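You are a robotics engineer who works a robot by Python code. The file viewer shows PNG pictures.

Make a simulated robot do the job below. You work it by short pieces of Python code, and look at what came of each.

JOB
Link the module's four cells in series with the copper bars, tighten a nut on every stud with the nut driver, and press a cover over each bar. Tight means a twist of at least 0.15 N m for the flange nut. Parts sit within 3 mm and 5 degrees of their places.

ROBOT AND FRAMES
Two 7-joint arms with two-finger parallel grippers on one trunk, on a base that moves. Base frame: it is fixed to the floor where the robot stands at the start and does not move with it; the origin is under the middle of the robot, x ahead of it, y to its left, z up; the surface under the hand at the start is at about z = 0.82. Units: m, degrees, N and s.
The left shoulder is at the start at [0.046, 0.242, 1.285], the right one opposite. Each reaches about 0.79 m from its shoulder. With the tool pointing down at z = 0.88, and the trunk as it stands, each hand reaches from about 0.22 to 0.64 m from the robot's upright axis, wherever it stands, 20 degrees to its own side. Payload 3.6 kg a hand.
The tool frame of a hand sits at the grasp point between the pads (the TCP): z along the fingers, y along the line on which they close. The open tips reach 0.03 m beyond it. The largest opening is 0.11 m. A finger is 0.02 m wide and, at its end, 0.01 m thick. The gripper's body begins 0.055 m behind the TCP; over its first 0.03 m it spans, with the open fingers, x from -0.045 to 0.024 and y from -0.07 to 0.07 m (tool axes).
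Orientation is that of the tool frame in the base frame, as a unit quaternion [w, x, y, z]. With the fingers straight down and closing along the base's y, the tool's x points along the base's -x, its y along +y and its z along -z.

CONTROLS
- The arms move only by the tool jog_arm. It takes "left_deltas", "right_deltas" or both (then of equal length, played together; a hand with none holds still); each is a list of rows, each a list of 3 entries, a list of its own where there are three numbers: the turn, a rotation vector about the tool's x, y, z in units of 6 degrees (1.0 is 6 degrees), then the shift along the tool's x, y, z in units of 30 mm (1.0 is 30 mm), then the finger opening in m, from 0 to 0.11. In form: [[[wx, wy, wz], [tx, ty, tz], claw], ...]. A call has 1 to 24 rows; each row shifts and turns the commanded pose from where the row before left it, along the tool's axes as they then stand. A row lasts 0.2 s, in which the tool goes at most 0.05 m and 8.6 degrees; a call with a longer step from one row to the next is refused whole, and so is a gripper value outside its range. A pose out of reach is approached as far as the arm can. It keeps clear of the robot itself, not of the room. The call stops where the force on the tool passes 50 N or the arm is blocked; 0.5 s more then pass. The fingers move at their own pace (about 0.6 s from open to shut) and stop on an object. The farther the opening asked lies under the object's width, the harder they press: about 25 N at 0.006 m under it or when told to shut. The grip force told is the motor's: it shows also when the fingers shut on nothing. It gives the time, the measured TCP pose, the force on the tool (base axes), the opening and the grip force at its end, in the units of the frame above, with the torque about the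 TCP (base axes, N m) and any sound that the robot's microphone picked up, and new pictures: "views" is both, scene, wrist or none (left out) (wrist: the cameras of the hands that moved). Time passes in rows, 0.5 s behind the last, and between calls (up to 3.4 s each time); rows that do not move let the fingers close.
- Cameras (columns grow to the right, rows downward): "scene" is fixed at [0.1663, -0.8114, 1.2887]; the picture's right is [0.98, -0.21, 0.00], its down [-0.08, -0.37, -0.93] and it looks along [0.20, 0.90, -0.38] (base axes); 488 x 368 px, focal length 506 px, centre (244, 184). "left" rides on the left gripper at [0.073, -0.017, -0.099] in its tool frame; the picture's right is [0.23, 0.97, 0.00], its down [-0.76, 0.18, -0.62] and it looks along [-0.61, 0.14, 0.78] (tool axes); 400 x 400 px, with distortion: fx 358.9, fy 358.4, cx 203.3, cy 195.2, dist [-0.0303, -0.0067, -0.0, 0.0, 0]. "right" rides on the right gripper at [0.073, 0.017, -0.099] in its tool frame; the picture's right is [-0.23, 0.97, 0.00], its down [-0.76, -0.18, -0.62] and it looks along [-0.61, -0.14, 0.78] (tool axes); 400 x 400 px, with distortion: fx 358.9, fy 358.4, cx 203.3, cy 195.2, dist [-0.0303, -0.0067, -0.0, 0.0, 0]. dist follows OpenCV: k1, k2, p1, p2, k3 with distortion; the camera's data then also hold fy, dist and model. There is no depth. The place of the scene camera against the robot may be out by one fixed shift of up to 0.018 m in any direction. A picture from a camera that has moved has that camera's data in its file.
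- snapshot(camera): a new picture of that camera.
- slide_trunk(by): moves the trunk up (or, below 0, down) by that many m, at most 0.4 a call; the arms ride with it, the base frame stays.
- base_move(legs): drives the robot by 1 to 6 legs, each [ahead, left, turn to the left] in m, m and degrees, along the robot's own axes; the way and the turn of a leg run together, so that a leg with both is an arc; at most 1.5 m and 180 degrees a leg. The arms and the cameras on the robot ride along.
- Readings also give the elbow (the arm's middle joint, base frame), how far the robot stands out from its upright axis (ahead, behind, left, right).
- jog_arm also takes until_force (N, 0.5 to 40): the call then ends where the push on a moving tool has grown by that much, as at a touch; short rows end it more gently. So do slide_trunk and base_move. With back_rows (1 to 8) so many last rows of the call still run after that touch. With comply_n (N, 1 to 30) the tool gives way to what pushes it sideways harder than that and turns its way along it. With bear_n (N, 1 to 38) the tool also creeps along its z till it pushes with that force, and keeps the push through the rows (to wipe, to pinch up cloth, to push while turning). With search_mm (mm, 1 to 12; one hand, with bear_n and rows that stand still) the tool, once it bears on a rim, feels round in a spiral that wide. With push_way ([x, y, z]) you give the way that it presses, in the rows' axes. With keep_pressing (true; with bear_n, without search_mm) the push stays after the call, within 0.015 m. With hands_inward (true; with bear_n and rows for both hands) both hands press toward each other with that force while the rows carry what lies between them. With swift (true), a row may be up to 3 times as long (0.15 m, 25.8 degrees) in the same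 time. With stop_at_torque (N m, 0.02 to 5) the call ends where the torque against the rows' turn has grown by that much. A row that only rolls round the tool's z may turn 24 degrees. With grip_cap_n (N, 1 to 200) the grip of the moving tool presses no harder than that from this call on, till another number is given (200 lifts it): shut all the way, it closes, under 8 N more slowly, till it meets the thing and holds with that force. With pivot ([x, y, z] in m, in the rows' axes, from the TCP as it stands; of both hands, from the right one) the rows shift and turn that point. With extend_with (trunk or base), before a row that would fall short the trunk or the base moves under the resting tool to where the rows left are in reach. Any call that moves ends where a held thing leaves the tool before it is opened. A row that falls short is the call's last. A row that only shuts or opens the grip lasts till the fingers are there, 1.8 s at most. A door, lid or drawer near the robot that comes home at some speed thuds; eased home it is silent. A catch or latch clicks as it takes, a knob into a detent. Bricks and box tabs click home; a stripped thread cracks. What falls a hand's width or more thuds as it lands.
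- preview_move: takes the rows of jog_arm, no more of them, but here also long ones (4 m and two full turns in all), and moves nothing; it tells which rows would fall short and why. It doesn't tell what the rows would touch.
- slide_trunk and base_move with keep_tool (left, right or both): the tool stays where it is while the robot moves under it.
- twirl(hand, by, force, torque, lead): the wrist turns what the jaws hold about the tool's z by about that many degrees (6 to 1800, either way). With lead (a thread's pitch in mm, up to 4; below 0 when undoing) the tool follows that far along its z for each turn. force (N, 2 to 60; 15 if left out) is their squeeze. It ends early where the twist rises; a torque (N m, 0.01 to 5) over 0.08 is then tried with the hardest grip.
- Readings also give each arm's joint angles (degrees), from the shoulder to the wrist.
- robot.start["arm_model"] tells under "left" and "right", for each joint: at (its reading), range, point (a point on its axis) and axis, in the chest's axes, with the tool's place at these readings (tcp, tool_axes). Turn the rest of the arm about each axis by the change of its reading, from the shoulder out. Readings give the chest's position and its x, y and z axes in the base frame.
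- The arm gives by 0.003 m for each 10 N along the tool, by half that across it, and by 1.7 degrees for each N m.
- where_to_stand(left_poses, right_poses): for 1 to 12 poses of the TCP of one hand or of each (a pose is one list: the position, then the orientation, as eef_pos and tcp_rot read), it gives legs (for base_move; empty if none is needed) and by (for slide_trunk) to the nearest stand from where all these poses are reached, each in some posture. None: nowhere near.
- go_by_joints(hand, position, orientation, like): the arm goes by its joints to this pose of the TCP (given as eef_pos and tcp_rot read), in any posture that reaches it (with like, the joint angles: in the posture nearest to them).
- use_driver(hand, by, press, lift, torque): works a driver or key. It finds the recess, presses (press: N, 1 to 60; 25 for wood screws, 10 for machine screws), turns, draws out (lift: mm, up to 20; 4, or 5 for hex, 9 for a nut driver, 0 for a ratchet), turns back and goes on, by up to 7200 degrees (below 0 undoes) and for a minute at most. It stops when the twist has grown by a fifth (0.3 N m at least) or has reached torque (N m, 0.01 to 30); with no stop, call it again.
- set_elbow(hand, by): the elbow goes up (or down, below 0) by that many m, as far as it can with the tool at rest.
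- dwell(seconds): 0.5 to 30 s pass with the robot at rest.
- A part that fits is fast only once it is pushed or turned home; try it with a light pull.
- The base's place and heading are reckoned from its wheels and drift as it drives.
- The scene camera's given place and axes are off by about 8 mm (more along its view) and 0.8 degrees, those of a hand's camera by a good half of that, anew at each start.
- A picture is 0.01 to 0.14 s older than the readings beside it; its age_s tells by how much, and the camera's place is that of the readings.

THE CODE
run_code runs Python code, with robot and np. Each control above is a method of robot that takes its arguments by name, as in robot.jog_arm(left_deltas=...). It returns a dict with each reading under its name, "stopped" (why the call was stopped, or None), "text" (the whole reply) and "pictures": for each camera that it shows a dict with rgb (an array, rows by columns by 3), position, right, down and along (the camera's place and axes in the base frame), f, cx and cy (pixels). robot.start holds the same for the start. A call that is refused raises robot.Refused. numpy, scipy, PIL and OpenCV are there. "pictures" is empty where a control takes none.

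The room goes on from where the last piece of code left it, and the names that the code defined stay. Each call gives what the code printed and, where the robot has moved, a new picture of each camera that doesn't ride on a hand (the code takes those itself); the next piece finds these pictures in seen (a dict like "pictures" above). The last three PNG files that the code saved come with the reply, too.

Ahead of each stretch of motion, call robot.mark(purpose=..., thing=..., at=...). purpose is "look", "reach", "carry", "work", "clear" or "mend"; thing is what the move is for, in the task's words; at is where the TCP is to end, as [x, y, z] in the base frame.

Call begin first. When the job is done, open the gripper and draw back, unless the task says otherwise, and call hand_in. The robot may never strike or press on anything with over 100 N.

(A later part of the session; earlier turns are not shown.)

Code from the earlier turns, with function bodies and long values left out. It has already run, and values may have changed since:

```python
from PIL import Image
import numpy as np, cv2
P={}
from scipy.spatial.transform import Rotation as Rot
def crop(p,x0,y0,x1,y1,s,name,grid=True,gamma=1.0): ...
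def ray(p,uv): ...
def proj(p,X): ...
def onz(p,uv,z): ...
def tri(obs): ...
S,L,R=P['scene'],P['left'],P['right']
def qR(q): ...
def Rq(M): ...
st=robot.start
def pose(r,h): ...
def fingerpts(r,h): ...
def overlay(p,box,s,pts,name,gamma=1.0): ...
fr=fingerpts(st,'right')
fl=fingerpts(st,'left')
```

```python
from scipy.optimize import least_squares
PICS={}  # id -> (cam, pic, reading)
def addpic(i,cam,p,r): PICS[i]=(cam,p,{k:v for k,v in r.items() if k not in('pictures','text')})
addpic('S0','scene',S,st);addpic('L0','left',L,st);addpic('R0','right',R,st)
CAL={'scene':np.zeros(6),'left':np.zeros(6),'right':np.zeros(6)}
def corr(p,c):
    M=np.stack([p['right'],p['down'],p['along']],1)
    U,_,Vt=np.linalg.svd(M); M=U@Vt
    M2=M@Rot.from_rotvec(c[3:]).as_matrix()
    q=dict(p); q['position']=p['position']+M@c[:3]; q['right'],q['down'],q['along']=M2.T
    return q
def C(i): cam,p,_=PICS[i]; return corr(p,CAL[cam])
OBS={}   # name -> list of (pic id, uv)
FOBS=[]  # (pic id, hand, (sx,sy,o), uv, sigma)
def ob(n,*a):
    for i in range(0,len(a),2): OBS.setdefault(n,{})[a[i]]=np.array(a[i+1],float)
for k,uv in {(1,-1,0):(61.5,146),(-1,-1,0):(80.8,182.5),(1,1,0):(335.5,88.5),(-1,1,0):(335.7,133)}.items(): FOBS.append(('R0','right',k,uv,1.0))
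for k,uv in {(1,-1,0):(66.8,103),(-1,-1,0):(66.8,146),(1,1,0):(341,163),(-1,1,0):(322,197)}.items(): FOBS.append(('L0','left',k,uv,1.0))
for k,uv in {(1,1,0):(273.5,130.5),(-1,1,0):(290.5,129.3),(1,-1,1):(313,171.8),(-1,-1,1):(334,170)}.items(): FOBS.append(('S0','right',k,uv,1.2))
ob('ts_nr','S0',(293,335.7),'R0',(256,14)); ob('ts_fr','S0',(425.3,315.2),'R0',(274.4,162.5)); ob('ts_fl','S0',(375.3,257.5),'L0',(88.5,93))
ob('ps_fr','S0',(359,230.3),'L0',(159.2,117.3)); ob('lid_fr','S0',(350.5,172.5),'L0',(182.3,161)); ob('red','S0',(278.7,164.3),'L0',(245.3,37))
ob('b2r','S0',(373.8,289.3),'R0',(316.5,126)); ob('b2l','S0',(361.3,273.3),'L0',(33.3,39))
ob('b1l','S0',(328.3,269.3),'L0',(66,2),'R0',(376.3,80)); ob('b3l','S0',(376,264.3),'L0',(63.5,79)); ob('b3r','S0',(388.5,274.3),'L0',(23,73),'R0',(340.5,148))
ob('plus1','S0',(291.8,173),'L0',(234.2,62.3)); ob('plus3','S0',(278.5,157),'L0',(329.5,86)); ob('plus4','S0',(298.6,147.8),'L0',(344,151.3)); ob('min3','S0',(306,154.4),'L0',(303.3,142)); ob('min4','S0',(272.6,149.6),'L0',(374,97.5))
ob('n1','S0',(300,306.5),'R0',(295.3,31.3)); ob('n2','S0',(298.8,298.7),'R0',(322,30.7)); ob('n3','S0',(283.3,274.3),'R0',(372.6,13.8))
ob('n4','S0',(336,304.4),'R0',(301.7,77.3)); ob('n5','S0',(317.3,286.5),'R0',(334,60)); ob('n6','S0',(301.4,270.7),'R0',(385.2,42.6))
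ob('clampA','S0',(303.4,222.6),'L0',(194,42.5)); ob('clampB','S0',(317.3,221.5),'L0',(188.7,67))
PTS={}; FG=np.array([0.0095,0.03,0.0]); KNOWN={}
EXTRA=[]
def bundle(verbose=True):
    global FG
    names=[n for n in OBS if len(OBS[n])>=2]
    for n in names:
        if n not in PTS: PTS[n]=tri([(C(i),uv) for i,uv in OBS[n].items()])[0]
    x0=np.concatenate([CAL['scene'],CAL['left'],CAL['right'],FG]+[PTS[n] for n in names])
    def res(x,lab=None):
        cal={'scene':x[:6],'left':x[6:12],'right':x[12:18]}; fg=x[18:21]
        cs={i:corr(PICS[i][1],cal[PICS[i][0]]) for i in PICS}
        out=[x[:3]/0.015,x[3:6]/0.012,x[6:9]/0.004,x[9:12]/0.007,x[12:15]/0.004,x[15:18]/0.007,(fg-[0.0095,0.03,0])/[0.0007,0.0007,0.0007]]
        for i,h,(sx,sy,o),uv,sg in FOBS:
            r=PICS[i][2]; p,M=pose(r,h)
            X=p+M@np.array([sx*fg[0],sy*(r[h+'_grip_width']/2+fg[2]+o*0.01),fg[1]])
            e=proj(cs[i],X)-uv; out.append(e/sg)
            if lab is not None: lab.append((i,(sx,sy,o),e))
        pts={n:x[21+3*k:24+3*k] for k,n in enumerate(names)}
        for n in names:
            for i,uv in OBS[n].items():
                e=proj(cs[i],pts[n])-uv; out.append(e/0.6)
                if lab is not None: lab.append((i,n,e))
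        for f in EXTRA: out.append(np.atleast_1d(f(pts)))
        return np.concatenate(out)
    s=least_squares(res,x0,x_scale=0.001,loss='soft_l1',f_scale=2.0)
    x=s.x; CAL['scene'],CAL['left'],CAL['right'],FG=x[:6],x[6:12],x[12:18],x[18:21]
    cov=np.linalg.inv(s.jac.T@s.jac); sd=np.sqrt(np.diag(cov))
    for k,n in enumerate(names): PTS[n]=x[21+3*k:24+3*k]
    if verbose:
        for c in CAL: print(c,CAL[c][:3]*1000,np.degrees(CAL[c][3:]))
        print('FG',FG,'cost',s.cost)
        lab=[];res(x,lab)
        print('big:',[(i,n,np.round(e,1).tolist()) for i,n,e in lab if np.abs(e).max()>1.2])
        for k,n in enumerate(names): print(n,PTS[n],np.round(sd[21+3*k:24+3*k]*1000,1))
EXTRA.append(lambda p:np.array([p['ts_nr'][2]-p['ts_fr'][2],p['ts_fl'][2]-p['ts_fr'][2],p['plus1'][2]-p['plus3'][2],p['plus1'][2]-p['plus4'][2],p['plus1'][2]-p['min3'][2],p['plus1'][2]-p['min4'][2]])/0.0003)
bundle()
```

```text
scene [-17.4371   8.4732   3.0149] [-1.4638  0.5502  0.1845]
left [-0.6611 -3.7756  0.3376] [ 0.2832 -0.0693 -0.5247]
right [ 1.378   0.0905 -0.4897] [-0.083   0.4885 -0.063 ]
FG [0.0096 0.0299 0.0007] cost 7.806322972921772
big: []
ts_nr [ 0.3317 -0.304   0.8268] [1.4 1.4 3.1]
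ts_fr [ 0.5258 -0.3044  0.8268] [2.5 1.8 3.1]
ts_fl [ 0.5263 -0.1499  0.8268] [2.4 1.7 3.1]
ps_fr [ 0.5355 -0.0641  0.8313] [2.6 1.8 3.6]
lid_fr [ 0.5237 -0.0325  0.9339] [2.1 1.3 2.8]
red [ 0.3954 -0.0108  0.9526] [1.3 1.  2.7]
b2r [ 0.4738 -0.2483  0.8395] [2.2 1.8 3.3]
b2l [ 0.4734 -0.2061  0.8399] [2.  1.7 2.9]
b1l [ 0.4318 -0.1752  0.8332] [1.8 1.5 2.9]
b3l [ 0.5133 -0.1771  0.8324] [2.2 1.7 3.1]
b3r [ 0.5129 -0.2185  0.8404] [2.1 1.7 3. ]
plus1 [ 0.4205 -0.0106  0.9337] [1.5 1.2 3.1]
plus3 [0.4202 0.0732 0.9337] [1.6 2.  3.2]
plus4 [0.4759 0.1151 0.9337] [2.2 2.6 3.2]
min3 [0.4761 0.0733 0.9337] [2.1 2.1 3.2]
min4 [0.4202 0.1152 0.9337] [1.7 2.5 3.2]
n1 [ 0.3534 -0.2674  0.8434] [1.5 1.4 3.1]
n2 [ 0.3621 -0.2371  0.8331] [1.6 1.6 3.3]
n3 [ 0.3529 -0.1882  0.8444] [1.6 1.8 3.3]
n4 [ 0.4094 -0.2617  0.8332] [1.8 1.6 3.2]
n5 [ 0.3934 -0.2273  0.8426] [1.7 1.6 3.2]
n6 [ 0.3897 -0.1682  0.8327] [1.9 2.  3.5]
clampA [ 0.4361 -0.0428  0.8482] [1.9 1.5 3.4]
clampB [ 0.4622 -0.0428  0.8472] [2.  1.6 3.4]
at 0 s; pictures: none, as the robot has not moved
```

```python
cS,cL,cR=C('S0'),C('L0'),C('R0')
for n,uv in {'A1 pad':(296.3,46.8),'A2 pad':(345.7,60),'B1':(210,149.5),'B2':(253,158.5),'C1':(294.7,167.3)}.items(): print(n,onz(cL,uv,0.939))
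print('A1 top',tri([(cS,(271.8,155.8)),(cL,(299.3,52.3))]))
print('A2 top',tri([(cS,(266,149.3)),(cL,(350.3,64.7))]))
print('B1 top',tri([(cS,(336,158.3)),(cL,(210.3,156.5))]))
print('A1 pad',tri([(cS,(271.5,162.4)),(cL,(296.3,46.8))]))
print('black', onz(cS,(261,141.7),0.9526))
print('driver butt',tri([(cS,(394,212.5)),(cL,(184.5,190.5))]))
print('driver collar',tri([(cS,(448,229.5)),(cL,(117,210.3))]))
for uv in [(185,190.5),(117,210.3),(66,228),(51,232.5),(175,179.5),(178,203.5)]: print(uv,onz(cL,uv,0.835),onz(cL,uv,0.826))
for uv in [(196.5,147),(209.5,146.5),(211,156.5),(197.5,157),(237.5,148),(250,146),(303.5,134)]: print(uv,onz(cS,uv,0.842))
for uv in [(198,165.5),(211,165),(238,156),(303.5,142)]: print(uv,onz(cS,uv,0.82))
for n,uv in {'p2':(332.3,21.2),'p4':(296.7,66),'p6':(369,50.8)}.items(): print(n,onz(cR,uv,0.837))
# bar corners
for uv in [(2,22),(43.5,30.5),(43.5,52),(12.5,61.5),(13.5,81),(73.5,70.5),(73,90)]: print(uv,onz(cL,uv,0.8397))
for uv in [(308,119.5),(309,135),(321.8,85.5),(323.8,155.5)]: print(uv,onz(cR,uv,0.8397))
help(robot.jog_arm)
```

```text
A1 pad [0.3959 0.032  0.939 ]
A2 pad [0.3958 0.0741 0.939 ]
B1 [ 0.5018 -0.0103  0.939 ]
B2 [0.5016 0.0318 0.939 ]
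C1 [0.5015 0.0741 0.939 ]
A1 top (array([0.3953, 0.0315, 0.9533]), [array([ 0.4, -0.1]), array([ 0.5, -0.9])])
A2 top (array([0.3953, 0.0738, 0.9511]), [array([ 0.1, -0. ]), array([ 0.2, -0.3])])
B1 top (array([ 0.5017, -0.0108,  0.9542]), [array([-0.8,  0.4]), array([-0.7,  1.6])])
A1 pad (array([0.395 , 0.0318, 0.9402]), [array([ 0.3, -0. ]), array([ 0.4, -0.7])])
black [0.396  0.1151 0.9526]
driver butt (array([ 0.6351, -0.0117,  0.8316]), [array([ 0.7, -0.4]), array([ 0.4, -1. ])])
driver collar (array([ 0.6945, -0.1001,  0.8332]), [array([ 0.2, -0.1]), array([ 0.1, -0.2])])
(185, 190.5) [ 0.6342 -0.0116  0.835 ] [ 0.6411 -0.0106  0.826 ]
(117, 210.3) [ 0.6933 -0.1     0.835 ] [ 0.7016 -0.101   0.826 ]
(66, 228) [ 0.7479 -0.1725  0.835 ] [ 0.7574 -0.1752  0.826 ]
(51, 232.5) [ 0.7635 -0.1952  0.835 ] [ 0.7733 -0.1984  0.826 ]
(175, 179.5) [ 0.619  -0.0285  0.835 ] [ 0.6256 -0.0279  0.826 ]
(178, 203.5) [ 0.6594 -0.0165  0.835 ] [ 0.6669 -0.0156  0.826 ]
(196.5, 147) [0.3061 0.4234 0.842 ]
(209.5, 146.5) [0.3395 0.4198 0.842 ]
(211, 156.5) [0.3311 0.3461 0.842 ]
(197.5, 157) [0.2982 0.35   0.842 ]
(237.5, 148) [0.4078 0.3924 0.842 ]
(250, 146) [0.4428 0.4003 0.842 ]
(303.5, 134) [0.6115 0.4648 0.842 ]
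(198, 165.5) [0.2985 0.3489 0.82  ]
(211, 165) [0.3304 0.3451 0.82  ]
(238, 156) [0.409  0.3923 0.82  ]
(303.5, 142) [0.6111 0.4605 0.82  ]
p2 [ 0.3536 -0.2271  0.837 ]
p4 [ 0.3934 -0.2672  0.837 ]
p6 [ 0.3935 -0.1872  0.837 ]
(2, 22) [ 0.4634 -0.2371  0.8397]
(43.5, 30.5) [ 0.4624 -0.1955  0.8397]
(43.5, 52) [ 0.4848 -0.196   0.8397]
(12.5, 61.5) [ 0.5028 -0.2294  0.8397]
(13.5, 81) [ 0.5252 -0.23    0.8397]
(73.5, 70.5) [ 0.4977 -0.1641  0.8397]
(73, 90) [ 0.5206 -0.1642  0.8397]
(308, 119.5) [ 0.4623 -0.2584  0.8397]
(309, 135) [ 0.4846 -0.2581  0.8397]
(321.8, 85.5) [ 0.4216 -0.2406  0.8397]
(323.8, 155.5) [ 0.5202 -0.24    0.8397]
Help on function call in module __main__:

call(**given)
at 0 s; pictures: none, as the robot has not moved
```

```python
from scipy.spatial.transform import Slerp
cur=robot.snapshot(camera='scene'); print(cur.keys())
cur=dict(st)
def Rz(d): return Rot.from_euler('z',d,degrees=True).as_matrix()
def Rx(d): return Rot.from_euler('x',d,degrees=True).as_matrix()
def Ry(d): return Rot.from_euler('y',d,degrees=True).as_matrix()
D0=np.diag([-1.,1,-1])
def down(yaw): return Rz(yaw)@D0     # yaw 0: camera toward robot; +90: camera on the -y side
def rows_from(p0,M0,poses):
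    rows=[];p,M=p0,M0
    for q,N,g in poses:
        w=Rot.from_matrix(M.T@N).as_rotvec(degrees=True)/6; t=M.T@(q-p)/0.03
        rows.append([w.tolist(),t.tolist(),float(g)]); p,M=q,N
    return rows
def prev(h,wps,g=0.05):
    p,M=pose(cur,h); r=robot.preview_move(**{h+'_deltas':rows_from(p,M,[(np.array(q,float),N,g) for q,N in wps])}); return r
for yaw in (90,-90):
    r=prev('right',[((0.45,-0.23,0.98),down(yaw)),((0.4735,-0.227,0.866),down(yaw)),((0.4735,-0.227,1.02),down(yaw)),((0.50,0.095,1.02),down(yaw)),((0.50,0.095,0.97),down(yaw)),((0.395,0.053,0.97),down(yaw))])
    print(yaw,r)
print(prev('right',[((0.67,-0.065,0.95),down(-55)),((0.67,-0.065,0.85),down(-55))]))
print(prev('right',[((0.67,-0.065,0.95),down(125)),((0.67,-0.065,0.85),down(125))]))
```

```text
dict_keys(['stopped', 'text', 'taken', 'pictures'])
90 {'stopped': None, 'text': 'right hand would fall short: row 2, 3, 4, 5, 6 (row 2: joint 1, 2 at its end (1 is at the shoulder); short by 0.111 m and 0.0 degrees; the last pose is in reach with the trunk moved by 0.1 m; with extend_with the robot looks for a place from which the rows are in reach)', 'right hand would fall short': 'row 2, 3, 4, 5, 6 (row 2: joint 1, 2 at its end (1 is at the shoulder); short by 0.111 m and 0.0 degrees; the last pose is in reach with the trunk moved by 0.1 m; with extend_with the robot looks for a place from which the rows are in reach)', 'pictures': {}}
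-90 {'stopped': None, 'text': 'right hand would fall short: row 2, 3, 4, 5, 6 (row 2: joint 1, 2 at its end (1 is at the shoulder); short by 0.111 m and 0.0 degrees; the last pose is in reach with the trunk moved by -0.3 m; with extend_with the robot looks for a place from which the rows are in reach)', 'right hand would fall short': 'row 2, 3, 4, 5, 6 (row 2: joint 1, 2 at its end (1 is at the shoulder); short by 0.111 m and 0.0 degrees; the last pose is in reach with the trunk moved by -0.3 m; with extend_with the robot looks for a place from which the rows are in reach)', 'pictures': {}}
{'stopped': None, 'text': 'right hand would fall short: row 1, 2 (row 1: joint 1, 2 at its end (1 is at the shoulder); short by 0.245 m and 27.0 degrees; the last pose is in reach with the trunk moved by -0.3 m; with extend_with the robot looks for a place from which the rows are in reach)', 'right hand would fall short': 'row 1, 2 (row 1: joint 1, 2 at its end (1 is at the shoulder); short by 0.245 m and 27.0 degrees; the last pose is in reach with the trunk moved by -0.3 m; with extend_with the robot looks for a place from which the rows are in reach)', 'pictures': {}}
{'stopped': None, 'text': 'right hand would fall short: row 1, 2 (row 1: joint 1, 2 at its end (1 is at the shoulder); short by 0.246 m and 60.0 degrees; the last pose is in reach with the trunk moved by -0.3 m; with extend_with the robot looks for a place from which the rows are in reach)', 'right hand would fall short': 'row 1, 2 (row 1: joint 1, 2 at its end (1 is at the shoulder); short by 0.246 m and 60.0 degrees; the last pose is in reach with the trunk moved by -0.3 m; with extend_with the robot looks for a place from which the rows are in reach)', 'pictures': {}}
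at 0 s; pictures: scene
```

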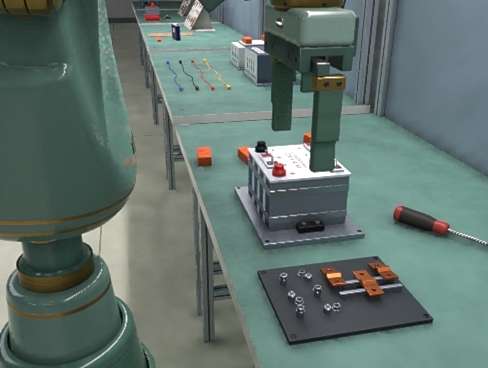

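```python
AM=st['arm_model']
def chest(r): return np.array(r['chest position']),np.array(r['chest axes']).T
def _rot(a,t):
    K=np.array([[0,-a[2],a[1]],[a[2],0,-a[0]],[-a[1],a[0],0]]); return np.eye(3)+np.sin(t)*K+(1-np.cos(t))*K@K
def fk(h,q,ch=None,full=False):
    m=AM[h]; cp,cM=ch if ch is not None else chest(cur)
    Rr=np.eye(3);t=np.zeros(3);pts=[];axs=[]
    for i in range(7):
        a=np.array(m['axis'][i]);a=a/np.linalg.norm(a);p=np.array(m['point'][i])
        pts.append(cp+cM@(Rr@p+t));axs.append(cM@Rr@a)
        Ri=_rot(a,np.radians(q[i]-m['at'][i])); t=Rr@(p-Ri@p)+t; Rr=Rr@Ri
    P_=cp+cM@(Rr@np.array(m['tcp'])+t); M=cM@Rr@np.array(m['tool_axes']).T
    return (P_,M,np.array(pts),np.array(axs)) if full else (P_,M)
def ik(h,p,M,q0,ch=None,it=60,mar=2):
    rg=np.array(AM[h]['range']); q=np.array(q0,float)
    for k in range(it):
        P_,N,pts,axs=fk(h,q,ch,True)
        e=np.concatenate([np.array(p)-P_,0.2*Rot.from_matrix(M@N.T).as_rotvec()])
        if np.linalg.norm(e)<2e-4: return q,0.
        J=np.concatenate([np.cross(axs,P_-pts).T,0.2*axs.T])
        dq=J.T@np.linalg.solve(J@J.T+1e-4*np.eye(6),e)
        lim=((q<=rg[:,0]+mar+1e-6)&(dq<0))|((q>=rg[:,1]-mar-1e-6)&(dq>0))
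        if lim.any():
            J[:,lim]=0; dq=J.T@np.linalg.solve(J@J.T+1e-4*np.eye(6),e)
        dq=np.degrees(dq); s=np.abs(dq).max()
        if s>20: dq*=20/s
        q=np.clip(q+dq,rg[:,0]+mar,rg[:,1]-mar)
    return q,np.linalg.norm(e)
print(fk('right',st['right_joint angles']),fk('left',st['left_joint angles']))
rng=np.random.default_rng(0)
def sols(h,p,M,n=80,ch=None):
    rg=np.array(AM[h]['range']);out=[]
    for k in range(n):
        q,e=ik(h,p,M,rng.uniform(rg[:,0],rg[:,1]),ch)
        if e==0 and all(np.abs(q-o).max()>25 for o in out): out.append(q)
    out.sort(key=lambda q:-np.minimum(q-rg[:,0],rg[:,1]-q).min())
    return out
def show(h,p,M,ch=None,n=80):
    rg=np.array(AM[h]['range'])
    for q in sols(h,p,M,n,ch)[:8]: print('  ',np.round(q),'margin',round(np.minimum(q-rg[:,0],rg[:,1]-q).min()),'elbow',np.round(fk(h,q,ch,True)[2][3],2))
for yaw in (90,0,-90):
    print(yaw,'tray');show('right',(0.4735,-0.227,0.866),down(yaw))
    print(yaw,'C');show('right',(0.50,0.095,0.97),down(yaw))
```

```text
(array([ 0.3078, -0.3603,  1.1426]), array([[-0.9999, -0.0023,  0.0011],
       [-0.0022,  1.    ,  0.001 ],
       [-0.0011,  0.001 , -1.    ]])) (array([ 0.4097, -0.0363,  1.1322]), array([[-1.    , -0.0012,  0.    ],
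       [-0.0013,  1.    , -0.0007],
       [-0.    , -0.0007, -1.    ]]))
90 tray
   [ 58.  38. -77.  84.  90. -92. -16.] margin 60 elbow [ 0.26 -0.41  1.13]
   [  39.   29.  -45.   84.   80. -113.  -18.] margin 51 elbow [ 0.22 -0.37  1.06]
   [  27.    8.  -12.   84.   61. -132.  -30.] margin 31 elbow [ 0.19 -0.28  1.01]
   [  67.   38.  -91.   84. -134.   83.  116.] margin 30 elbow [ 0.28 -0.41  1.16]
   [  27.  -13.   13.   84.   31. -131.  -54.] margin 10 elbow [ 0.19 -0.18  1.01]
   [  96.   26. -141.   84.  112.  -47.  -25.] margin 6 elbow [ 0.34 -0.36  1.27]
   [  48.   35.  -61.   84. -159.  103.   99.] margin 5 elbow [ 0.24 -0.4   1.1 ]
   [  98.   24. -145.   84.  -88.   44.  130.] margin 2 elbow [ 0.34 -0.35  1.28]
90 C
   [  75.  -15.  -81.   44.  100. -104.    1.] margin 8 elbow [ 0.33 -0.13  1.19]
   [  72.  -15.  -74.   44. -154.  108.  112.] margin 8 elbow [ 0.32 -0.13  1.18]
   [  92.  -18. -121.   44.  -91.   80.  125.] margin 5 elbow [ 0.33 -0.12  1.26]
   [  96.  -21. -131.   44.  145.  -75.  -13.] margin 2 elbow [ 0.33 -0.11  1.27]
   [  61.  -21.  -47.   44.   71. -120.   -1.] margin 2 elbow [ 0.3  -0.11  1.15]
0 tray
   [ 56.  37. -74.  84.  89. -94.  74.] margin 60 elbow [ 0.26 -0.41  1.13]
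   [  80.   36. -112.   84.   99.  -70.   72.] margin 35 elbow [ 0.3  -0.4   1.21]
   [  28.   12.  -17.   84.   65. -130.   63.] margin 34 elbow [ 0.2  -0.3   1.02]
   [ 26.   3.  -6.  84. 136. 134. 136.] margin 26 elbow [ 0.19 -0.25  1.01]
   [  73.   38. -102.   84. -127.   76. -150.] margin 22 elbow [ 0.29 -0.41  1.19]
   [ 29. -18.  20.  84. 110. 127. 118.] margin 5 elbow [ 0.2  -0.15  1.02]
   [  30.  -20.   23.   84.   16. -125.   24.] margin 3 elbow [ 0.2  -0.14  1.03]
   [ 30.  18. -25.  84. 162. 126. 158.] margin 2 elbow [ 0.2  -0.32  1.03]
0 C
   [  76.  -15.  -84.   44. -141.  102. -153.] margin 8 elbow [ 0.33 -0.13  1.2 ]
   [  88.  -16. -111.   44. -105.   86. -145.] margin 7 elbow [ 0.34 -0.13  1.24]
   [  66.  -18.  -61.   44.   83. -115.   91.] margin 5 elbow [ 0.31 -0.12  1.16]
   [  95.  -20. -130.   44.  143.  -76.   78.] margin 3 elbow [ 0.33 -0.11  1.27]
   [  96.  -21. -133.   44.  -75.   74. -145.] margin 2 elbow [ 0.33 -0.11  1.28]
-90 tray
   [  73.   38. -102.   84. -127.   76.  -60.] margin 37 elbow [ 0.29 -0.41  1.19]
   [  27.    7.  -11.   84.   60. -133.  149.] margin 23 elbow [ 0.19 -0.27  1.01]
   [  93.   29. -135.   84.  -99.   52.  -50.] margin 12 elbow [ 0.33 -0.37  1.26]
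   [  27.  -11.   11.   84.   33. -132.  128.] margin 12 elbow [ 0.19 -0.19  1.01]
   [  81.   36. -114.   84.  100.  -68.  162.] margin 10 elbow [ 0.3  -0.4   1.21]
   [  40.   30.  -47.   84.   81. -112.  162.] margin 10 elbow [ 0.23 -0.38  1.07]
   [  27.  -15.   15.   84.  114.  130. -150.] margin 8 elbow [ 0.19 -0.17  1.02]
   [  96.   26. -142.   84.  112.  -47.  155.] margin 5 elbow [ 0.34 -0.36  1.27]
-90 C
   [  75.  -15.  -80.   44. -146.  104.  -65.] margin 8 elbow [ 0.32 -0.13  1.19]
   [  86.  -15. -106.   44. -112.   89.  -56.] margin 8 elbow [ 0.34 -0.13  1.23]
   [  96.  -21. -133.   44.  146.  -74.  166.] margin 2 elbow [ 0.33 -0.11  1.27]
   [  96.  -21. -133.   44.  -75.   74.  -55.] margin 2 elbow [ 0.33 -0.11  1.28]
at 0 s; pictures: none, as the robot has not moved
```

```python
def P7(p,M): return list(map(float,p))+list(map(float,Rq(M)))
def wts(**k):
    r=robot.where_to_stand(**k); return r['text']
work=[P7((0.4735,-0.227,0.866),down(90)),P7((0.50,0.095,0.97),down(90)),P7((0.5016,0.116,1.0),down(0)),P7((0.353,-0.267,0.86),down(0))]
print(wts(right_poses=work))
for yaw in (-55,125):
    print(yaw,wts(right_poses=[P7((0.682,-0.082,0.853),down(yaw))]))
    print(yaw,wts(right_poses=work+[P7((0.682,-0.082,0.853),down(yaw))]))
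    print(yaw,'L',wts(left_poses=[P7((0.682,-0.082,0.853),down(yaw))]))
print(wts(left_poses=[P7((0.63,0.48,0.853),down(0))]))
print(wts(left_poses=[P7((0.5016,-0.01,1.17),down(0)),P7((0.395,0.03,1.17),down(0))]))
for z in (0.7,0.6,0.5):
  print(z,wts(right_poses=[P7((0.55,-0.24,z),down(0))]))
```

```text
legs: [[0.15, 0.0, 0.0]]
by: 0.0
-55 legs: [[0.15, 0.15, 0.0]]
by: -0.1
-55 legs: [[0.15, 0.225, 0.0]]
by: -0.1
-55 L legs: [[0.15, -0.075, 0.0], [0.0, 0.0, -15.0]]
by: -0.1
125 legs: [[0.15, 0.15, 0.0]]
by: -0.1
125 legs: [[0.15, 0.225, 0.0]]
by: -0.1
125 L legs: [[0.15, -0.075, 0.0], [0.0, 0.0, -15.0]]
by: -0.1
legs: [[0.075, 0.075, 0.0]]
by: -0.2
legs: [[0.075, 0.0, 0.0]]
by: 0.0
0.7 legs: []
by: -0.2
0.6 legs: []
by: -0.3
0.5 legs: []
by: -0.4
at 0 s; pictures: scene
```

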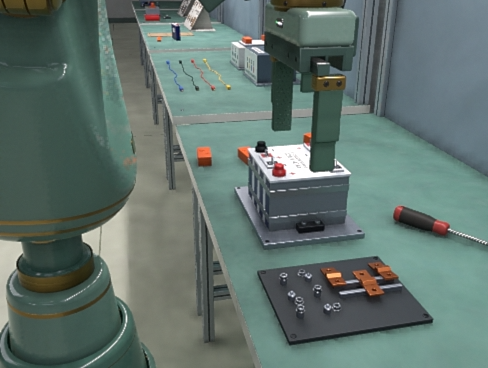

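```python
for uv in [(180,130),(200,185),(228,260),(262,360)]: print('edge',onz(cS,uv,0.82))
def ony(p,uv,y):
    o,d=ray(p,uv); return o+d*(y-o[1])/d[1]
for uv in [(136,175),(130,130),(105,20),(92,260),(120,305),(155,360)]: print('body',ony(cS,uv,0.0),ony(cS,uv,-0.08))
for uv in [(208,341),(199,315),(172,189)]: print('leg',onz(cS,uv,0))
crop(S,100,100,300,368,4,'a.png',gamma=0.7)
print(onz(cS,(176,125),0.82),onz(cS,(370,112),0.82))
```

```text
edge [0.2871 0.6471 0.82  ]
edge [0.2859 0.2295 0.82  ]
edge [ 0.2862 -0.0918  0.82  ]
edge [ 0.2824 -0.3309  0.82  ]
body [0.1479 0.     0.9507] [ 0.148  -0.08    0.9832]
body [0.1449 0.     1.0301] [ 0.1453 -0.08    1.0548]
body [0.1238 0.     1.2013] [ 0.1263 -0.08    1.209 ]
body [0.0582 0.     0.7955] [ 0.0672 -0.08    0.8435]
body [0.0968 0.     0.6916] [ 0.102  -0.08    0.7498]
body [0.1517 0.     0.5474] [ 0.1514 -0.08    0.6199]
leg [0.3505 0.6588 0.    ]
leg [0.3398 0.8152 0.    ]
leg [0.3528 2.0578 0.    ]
[0.2807 0.7005 0.82  ] [0.9302 0.7048 0.82  ]
at 0 s; pictures: a.png
```

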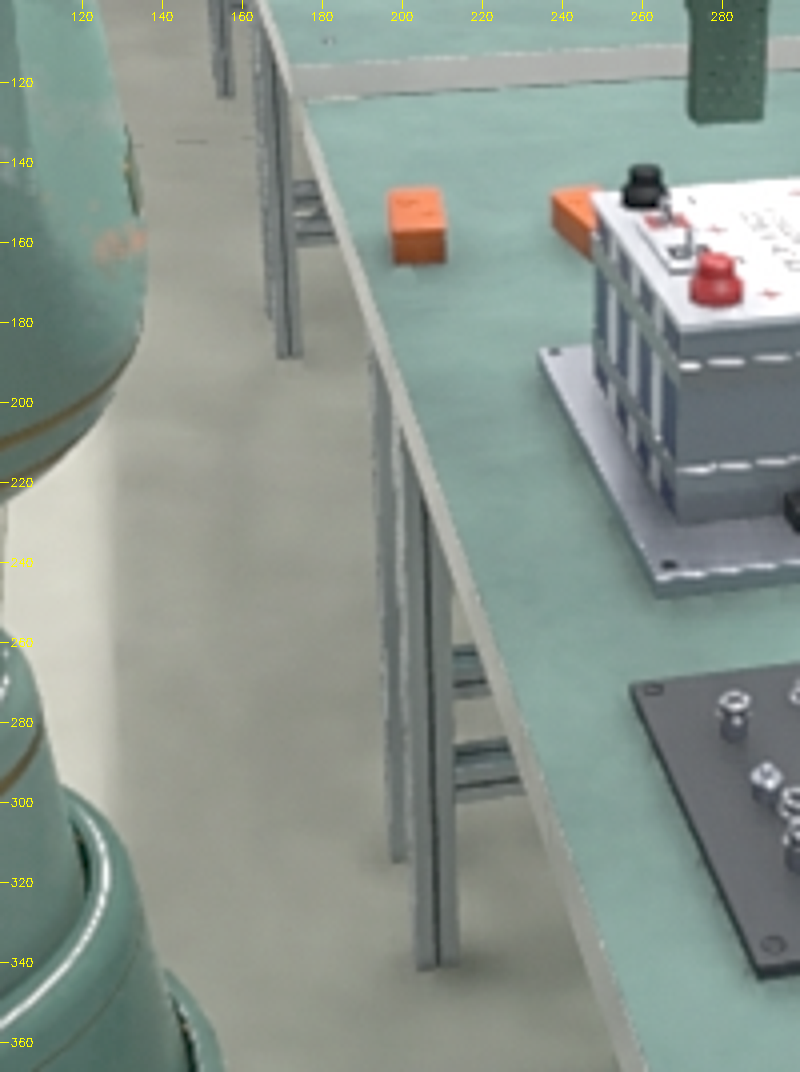

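```python
cp0,cM0=chest(st)
def best(h,p,M,ch,seeds):
    rg=np.array(AM[h]['range']);b=None
    for s in seeds:
        q,e=ik(h,p,M,s,ch)
        m=np.minimum(q-rg[:,0],rg[:,1]-q).min() if e==0 else -e*1000
        if b is None or m>b[0]: b=(m,q)
    return round(b[0]),np.round(b[1])
sr=[[58,38,-77,84,90,-92,-16],[58,38,-77,84,90,-92,74],[73,38,-102,84,-127,76,-60],[73,38,-102,84,-127,76,100],[75,-5,-81,44,100,-104,1],[75,-5,-81,44,100,-104,100]]
sl=[[106,6,-97,92,-109,100,-126],[58,38,-77,84,90,-92,74],[73,38,-102,84,-127,76,-60],[73,38,-102,84,-127,76,100],[75,-5,-81,44,100,-104,1]]
for dx,dy,dz in [(0.09,0.0,0),(0.09,0.05,0),(0.09,0.09,0),(0.09,0.07,-0.05)]:
    ch=(cp0+[dx,dy,dz],cM0); print('---',dx,dy,dz)
    for n,p,y in [('bar1',(0.432,-0.196,0.865),90),('C',(0.5016,0.095,0.97),90),('A',(0.3955,0.053,1.02),90),('n1',(0.353,-0.267,0.865),30),('A2',(0.3955,0.074,0.99),30),('C2',(0.5016,0.116,0.99),30),('drv',(0.685,-0.087,0.853),-55),('drv',(0.685,-0.087,0.853),125)]:
        print('R',n,y,*best('right',p,down(y),ch,sr))
    for n,p,y in [('B1',(0.5016,-0.01,1.15),0),('A1',(0.3955,0.032,1.15),0),('cov1',(0.318,0.385,0.86),90),('cov3',(0.63,0.49,0.86),90),('drv',(0.685,-0.087,0.853),-55),('B',(0.5016,0.011,0.97),-90)]:
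        print('L',n,y,*best('left',p,down(y),ch,sl))
```

```text
--- 0.09 0.0 0
R bar1 90 30 [ 52.  47. -85. 114.  81. -94.   8.]
R C 90 18 [  72.   -5.  -86.   75.  103. -109.   25.]
R A 90 27 [  79.    4.  -90.  108.  113. -114.   52.]
R n1 30 16 [ 48.  65. -91. 128.  71. -84.  65.]
R A2 30 23 [  72.    0.  -90.  103.  107. -117.  110.]
R C2 30 14 [  78.   -9.  -90.   71.  107. -106.   84.]
R drv -55 -16 [ 65.  -4. -63.  24.  76. -87. 107.]
R drv 125 -16 [ 65.  -3. -68.  27.  81. -86. -71.]
L B1 0 34 [ 109.   11.  -97.   95. -108.  102. -129.]
L A1 0 21 [  97.   19.  -81.  123.  138. -119.  145.]
L cov1 90 18 [  71.   84. -121.  125. -146.   59.  -49.]
L cov3 90 20 [  70.   35.  -97.   22.  -99.   75. -126.]
L drv -55 -75 [ 67. -21. -75.  10.  79. -75.   3.]
L B -90 37 [  72.   14.  -86.   95.  104. -110.   25.]
--- 0.09 0.05 0
R bar1 90 30 [ 50.  55. -82. 114.  81. -89.  -1.]
R C 90 27 [  72.    4.  -86.   85.  103. -110.   26.]
R A 90 27 [  79.   13.  -90.  117.  112. -114.   51.]
R n1 30 18 [ 46.  73. -88. 126.  71. -76.  54.]
R A2 30 32 [  74.    9.  -92.  112.  107. -113.  109.]
R C2 30 24 [  78.    1.  -90.   83.  108. -106.   86.]
R drv -55 -5 [ 69.  -7. -70.   6.  86. -79.  91.]
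R drv 125 -5 [ 69.  -7. -71.   6.  87. -79. -89.]
L B1 0 25 [ 103.    2.  -90.   86.  134. -110.  120.]
L A1 0 29 [ 108.   10.  -92.  115.  135. -103.  136.]
L cov1 90 11 [  68.   76. -119.  129. -153.   65.  -39.]
L cov3 90 40 [  72.   40.  -98.   42. -105.   73. -108.]
L drv -55 -85 [  66.  -21.  -79.   20. -139.   69.  151.]
L B -90 28 [  72.    5.  -86.   86.  104. -110.   26.]
--- 0.09 0.09 0
R bar1 90 30 [ 48.  60. -80. 114.  81. -86.  -8.]
R C 90 34 [  72.   11.  -86.   92.  104. -110.   26.]
R A 90 21 [  78.   21.  -90.  123.  112. -114.   49.]
R n1 30 21 [ 38.  78. -79. 123.  73. -72.  44.]
R A2 30 26 [  79.   17.  -96.  118.  106. -106.  106.]
R C2 30 31 [  78.    8.  -90.   90.  108. -106.   86.]
R drv -55 11 [  72.   -0. -101.   13. -107.   77. -133.]
R drv 125 0 [  71.   -1.  -98.   11. -109.   78.   46.]
L B1 0 17 [ 102.   -6.  -90.   78.  134. -111.  120.]
L A1 0 26 [ 108.    3.  -92.  108. -109.  102. -107.]
L cov1 90 6 [  66.   70. -118.  131. -158.   71.  -32.]
L cov3 90 48 [  73.   40.  -99.   50. -108.   73.  -99.]
L drv -55 -105 [  66.  -21.  -85.   23. -135.   66.  157.]
L B -90 21 [  72.   -2.  -86.   78.  103. -110.   25.]
--- 0.09 0.07 -0.05
R bar1 90 23 [ 54.  61. -79. 121.  89. -95.  -0.]
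R C 90 31 [  78.    8.  -84.   92.  112. -115.   31.]
R A 90 22 [  84.   16.  -86.  122.  122. -118.   54.]
R n1 30 12 [ 45.  80. -79. 132.  80. -81.  50.]
R A2 30 26 [  78.   13.  -87.  118.  117. -120.  114.]
R C2 30 28 [  85.    5.  -89.   89.  116. -110.   90.]
R drv -55 32 [ 73.   9. -83.  37. 101. -90. 110.]
R drv 125 32 [  78.    9. -101.   37. -113.   82.   61.]
L B1 0 21 [ 110.   -2.  -89.   80.  143. -113.  120.]
L A1 0 30 [ 115.    7.  -89.  109. -102.  105. -111.]
L cov1 90 6 [  70.   79. -113.  138. -152.   76.  -42.]
L cov3 90 47 [  79.   45. -100.   56. -109.   78. -101.]
L drv -55 -82 [  75.  -21.  -96.   23. -120.   70.  155.]
L B -90 25 [  85.    2.  -93.   86. -131.  104.  142.]
at 0 s; pictures: none, as the robot has not moved
```

```python
LOG=[]
def upd(r,show=True):
    global cur
    if 'right_eef_pos' in r or 'left_eef_pos' in r:
        for k,v in r.items():
            if k!='pictures': cur[k]=v
    LOG.append({k:v for k,v in r.items() if k!='pictures'})
    if show: print(r['text'])
    return r
def snap(i,cam,s=0):
    r=robot.snapshot(camera=cam); addpic(i,cam,r['pictures'][cam],cur)
    if s: crop(PICS[i][1],0,0,PICS[i][1]['rgb'].shape[1],PICS[i][1]['rgb'].shape[0],s,i+'.png')
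    return PICS[i][1]
robot.mark(purpose='reach',thing='copper bars',at=[0.40,-0.29,1.143])
r=upd(robot.base_move(legs=[[0.09,0.07,0]]))
snap('L1','left',3);snap('R1','right',3);snap('S1','scene')
```

```text
t: 2.2
left_eef_pos: [0.4988, 0.034, 1.1318]
left_tcp_rot: [0.0, -0.002, 1.0, -0.001]
left_wrist_force: [-0.8, -0.4, -0.2]
left_moment: [-0.03, 0.0, 0.01]
left_grip_width: 0.1102
left_finger_force: 0.0
left_joint angles: [106.5, 6.1, -97.4, 91.9, -109.0, 100.7, -126.7]
left_elbow: [0.4424, 0.317, 1.3443]
right_eef_pos: [0.399, -0.2906, 1.1431]
right_tcp_rot: [0.0, -0.002, 1.0, 0.0]
right_wrist_force: [-0.3, -0.5, -0.1]
right_moment: [0.0, -0.02, 0.02]
right_grip_width: 0.1101
right_finger_force: 0.0
right_joint angles: [-0.8, 133.5, -6.9, 133.4, 135.2, -62.4, 49.8]
right_elbow: [0.1842, -0.3983, 1.4924]
trunk travel left (down, up): [-0.4, 0.363]
robot x, y, heading: [0.088, 0.0709, -0.3]
stands out: [0.469, 0.322, 0.308, 0.548]
chest position: [0.1162, 0.0698, 1.2863]
chest axes: [[0.9973, 0.002, -0.0729], [-0.002, 1.0, 0.0004], [0.0729, -0.0002, 0.9973]]
at 2 s; pictures: scene, L1.png, R1.png
```

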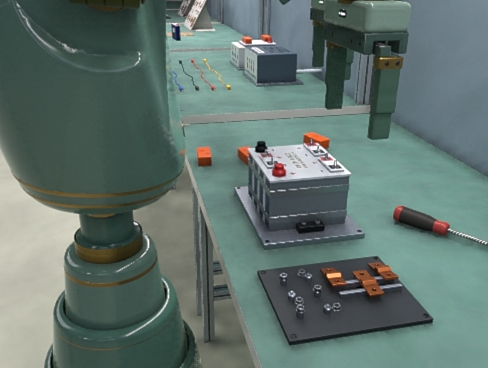

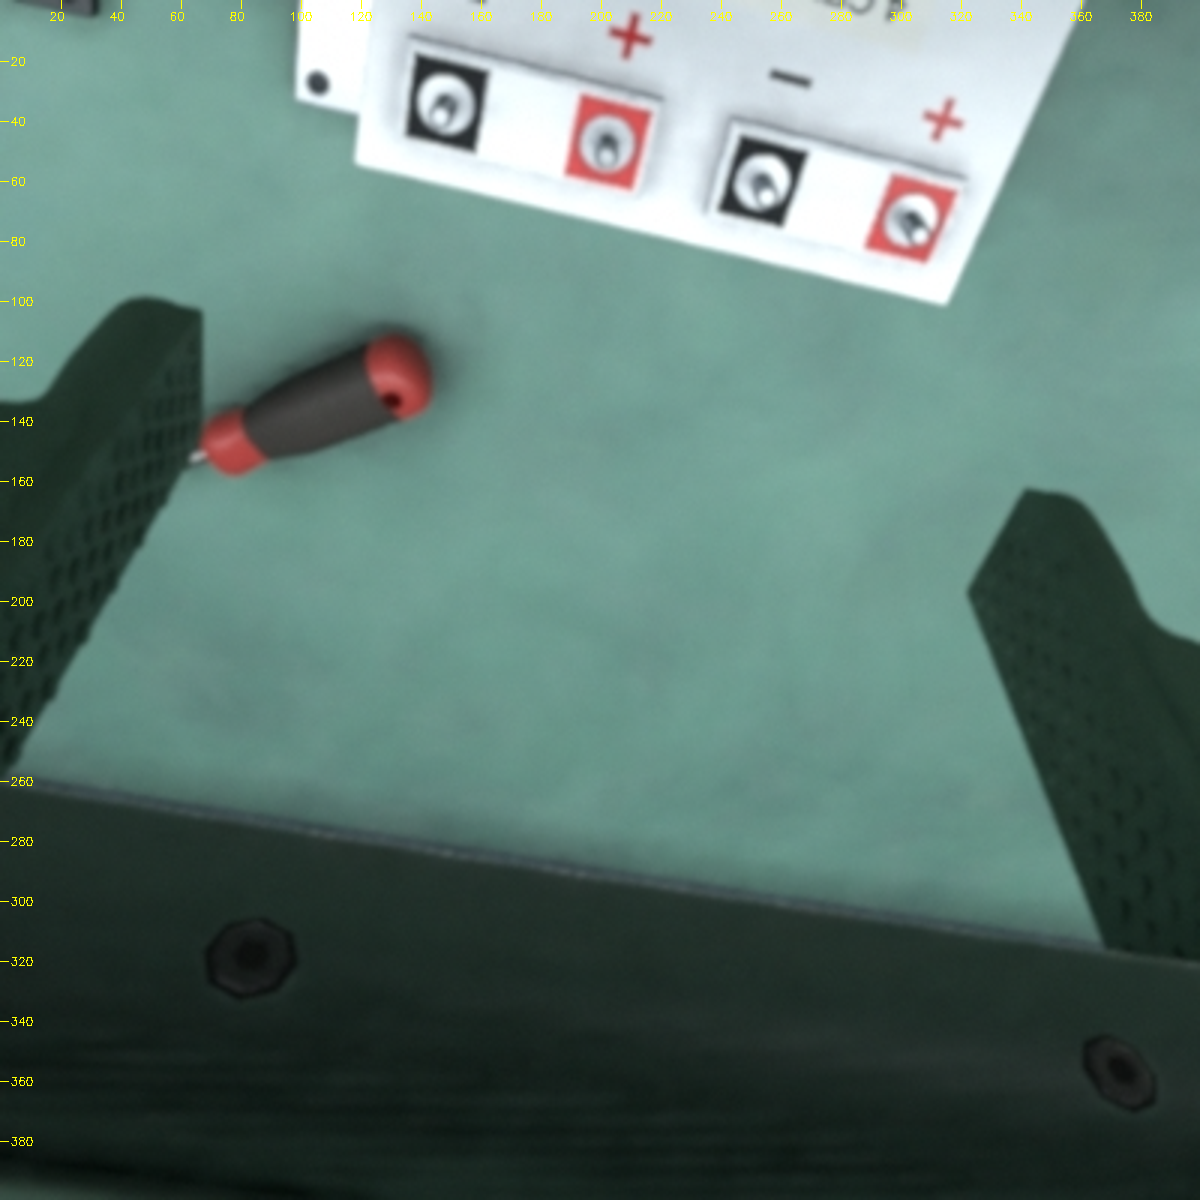

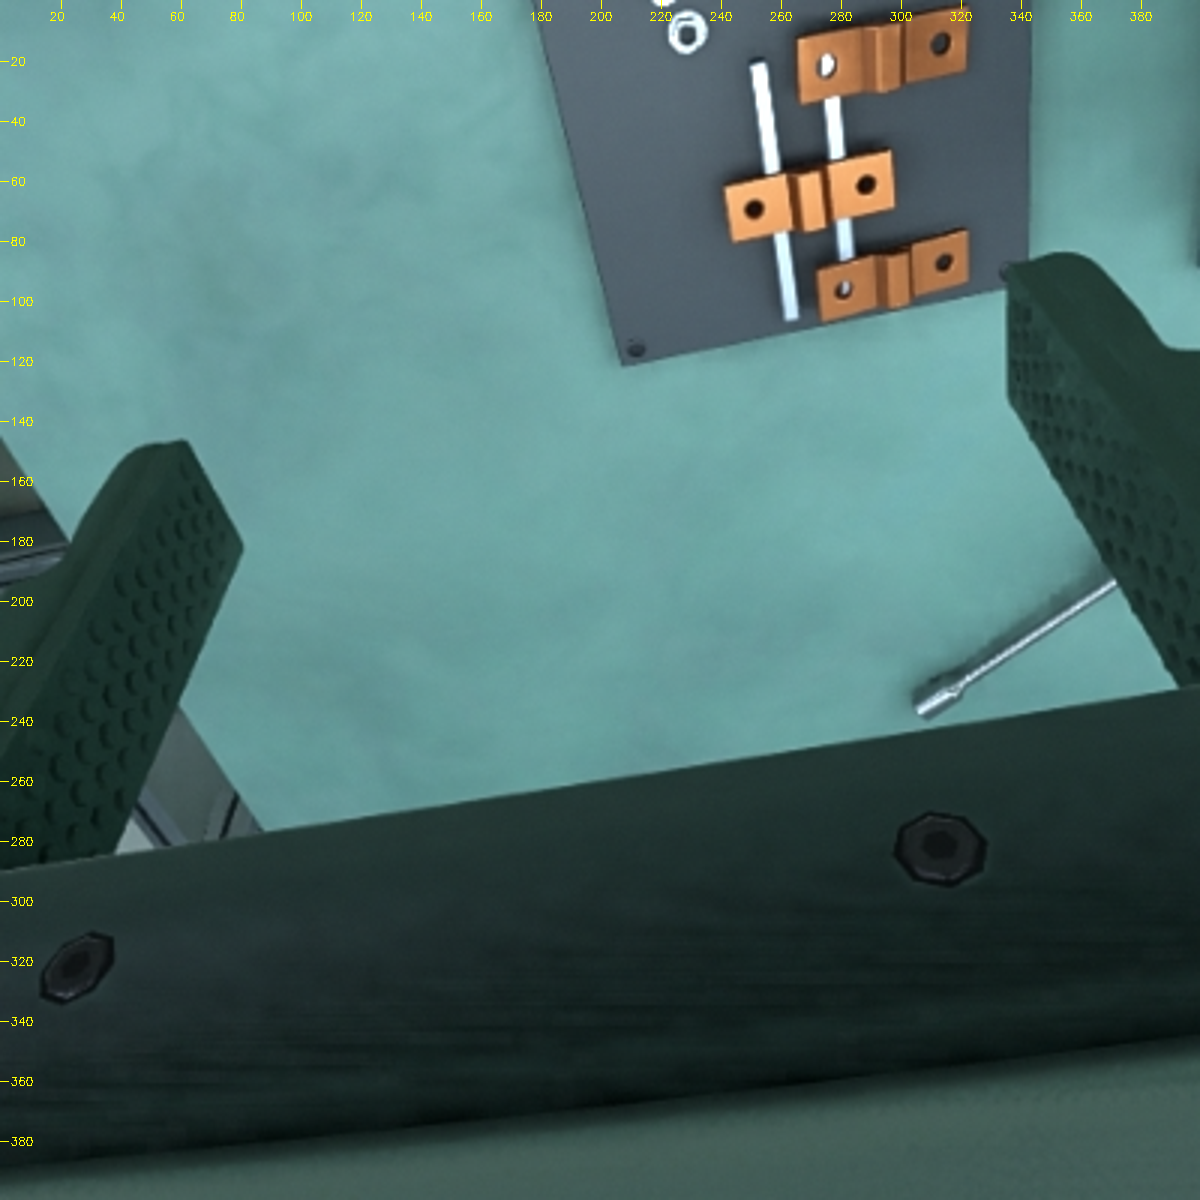

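```python
crop(PICS['S1'][1],230,120,360,190,11,'a.png',gamma=1.5)
crop(PICS['R1'][1],195,0,345,130,9,'b.png')
crop(PICS['L1'][1],90,0,340,110,6,'c.png',gamma=1.5)
```

```text
at 2 s; pictures: a.png, b.png, c.png
```

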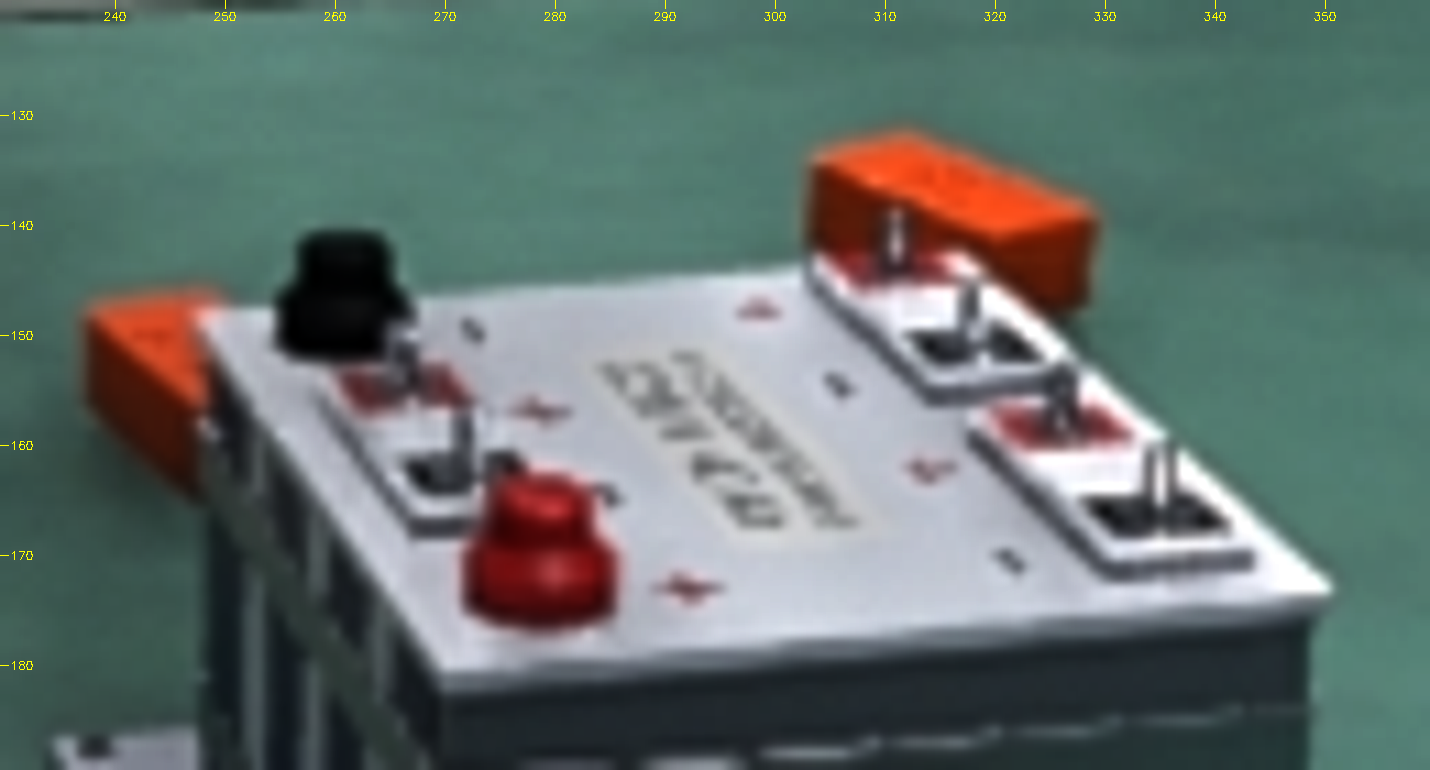

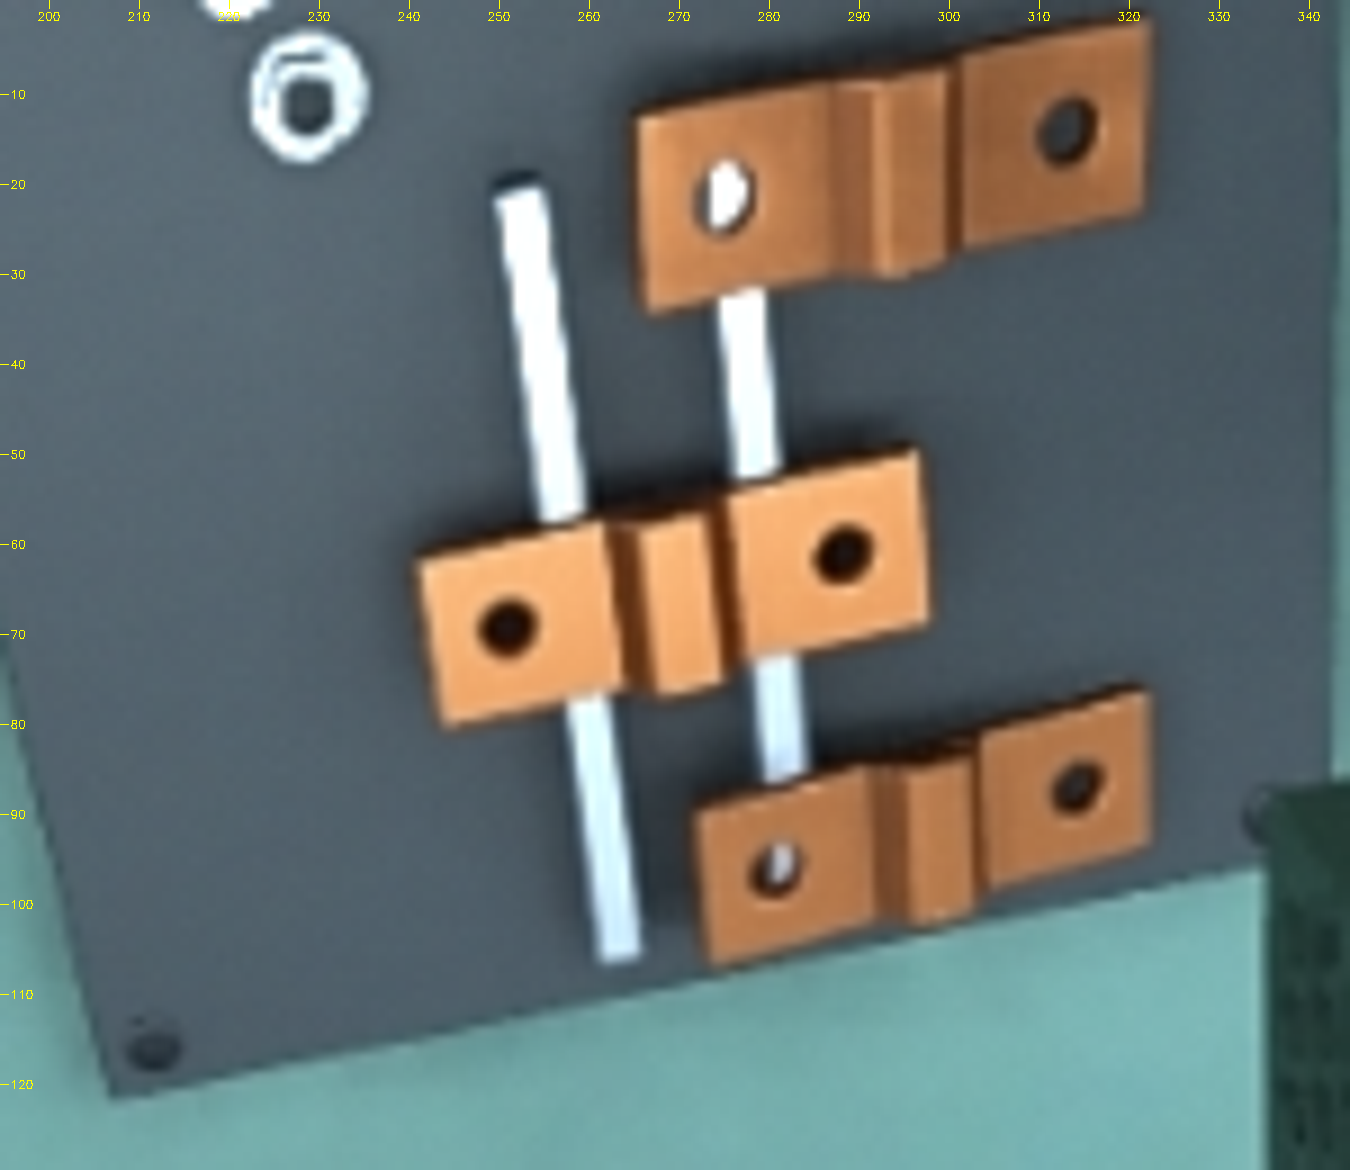

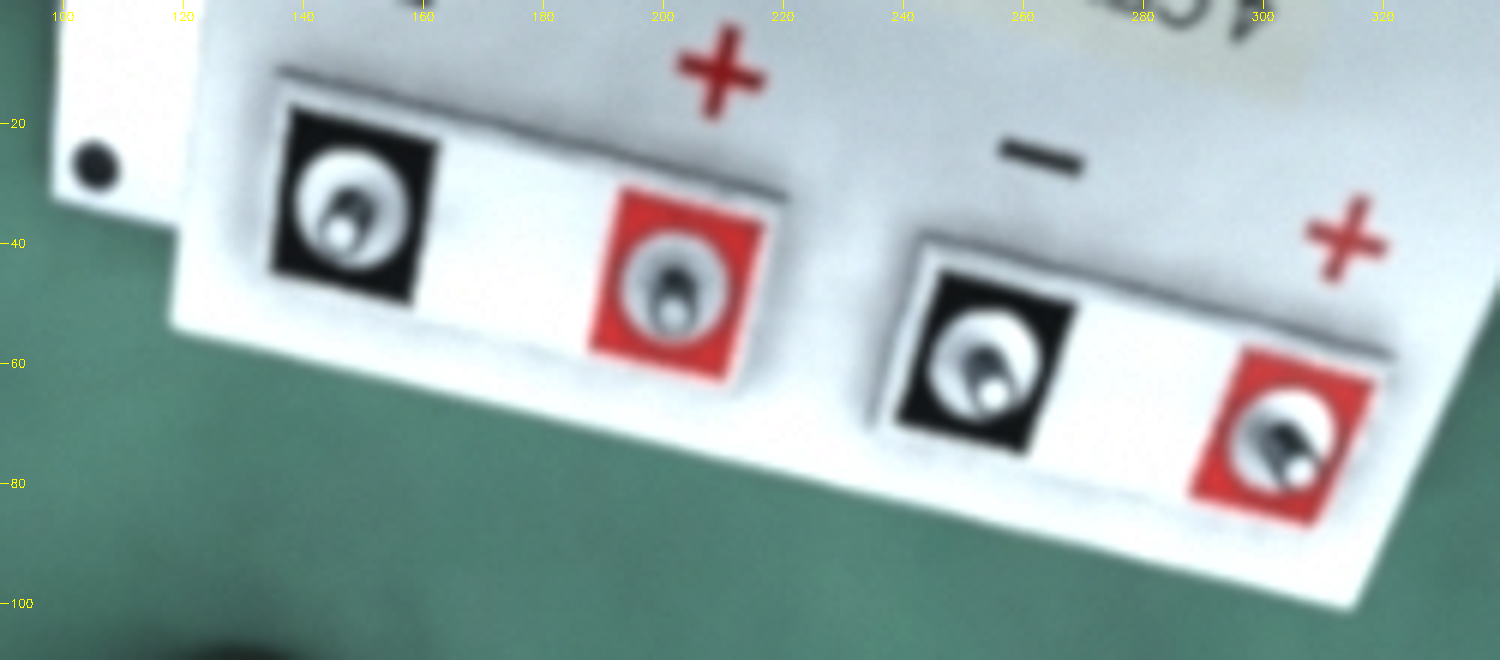

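```python
r1=PICS['S1'][2]
overlay(C('S1'),(290,40,410,150),10,list(fingerpts(r1,'right').values())+list(fingerpts(r1,'left').values()),'a.png',0.7)
crop(PICS['L1'][1],55,100,155,170,10,'b.png')
crop(PICS['S1'][1],385,195,488,255,12,'c.png')
```

```text
at 2 s; pictures: a.png, b.png, c.png
```

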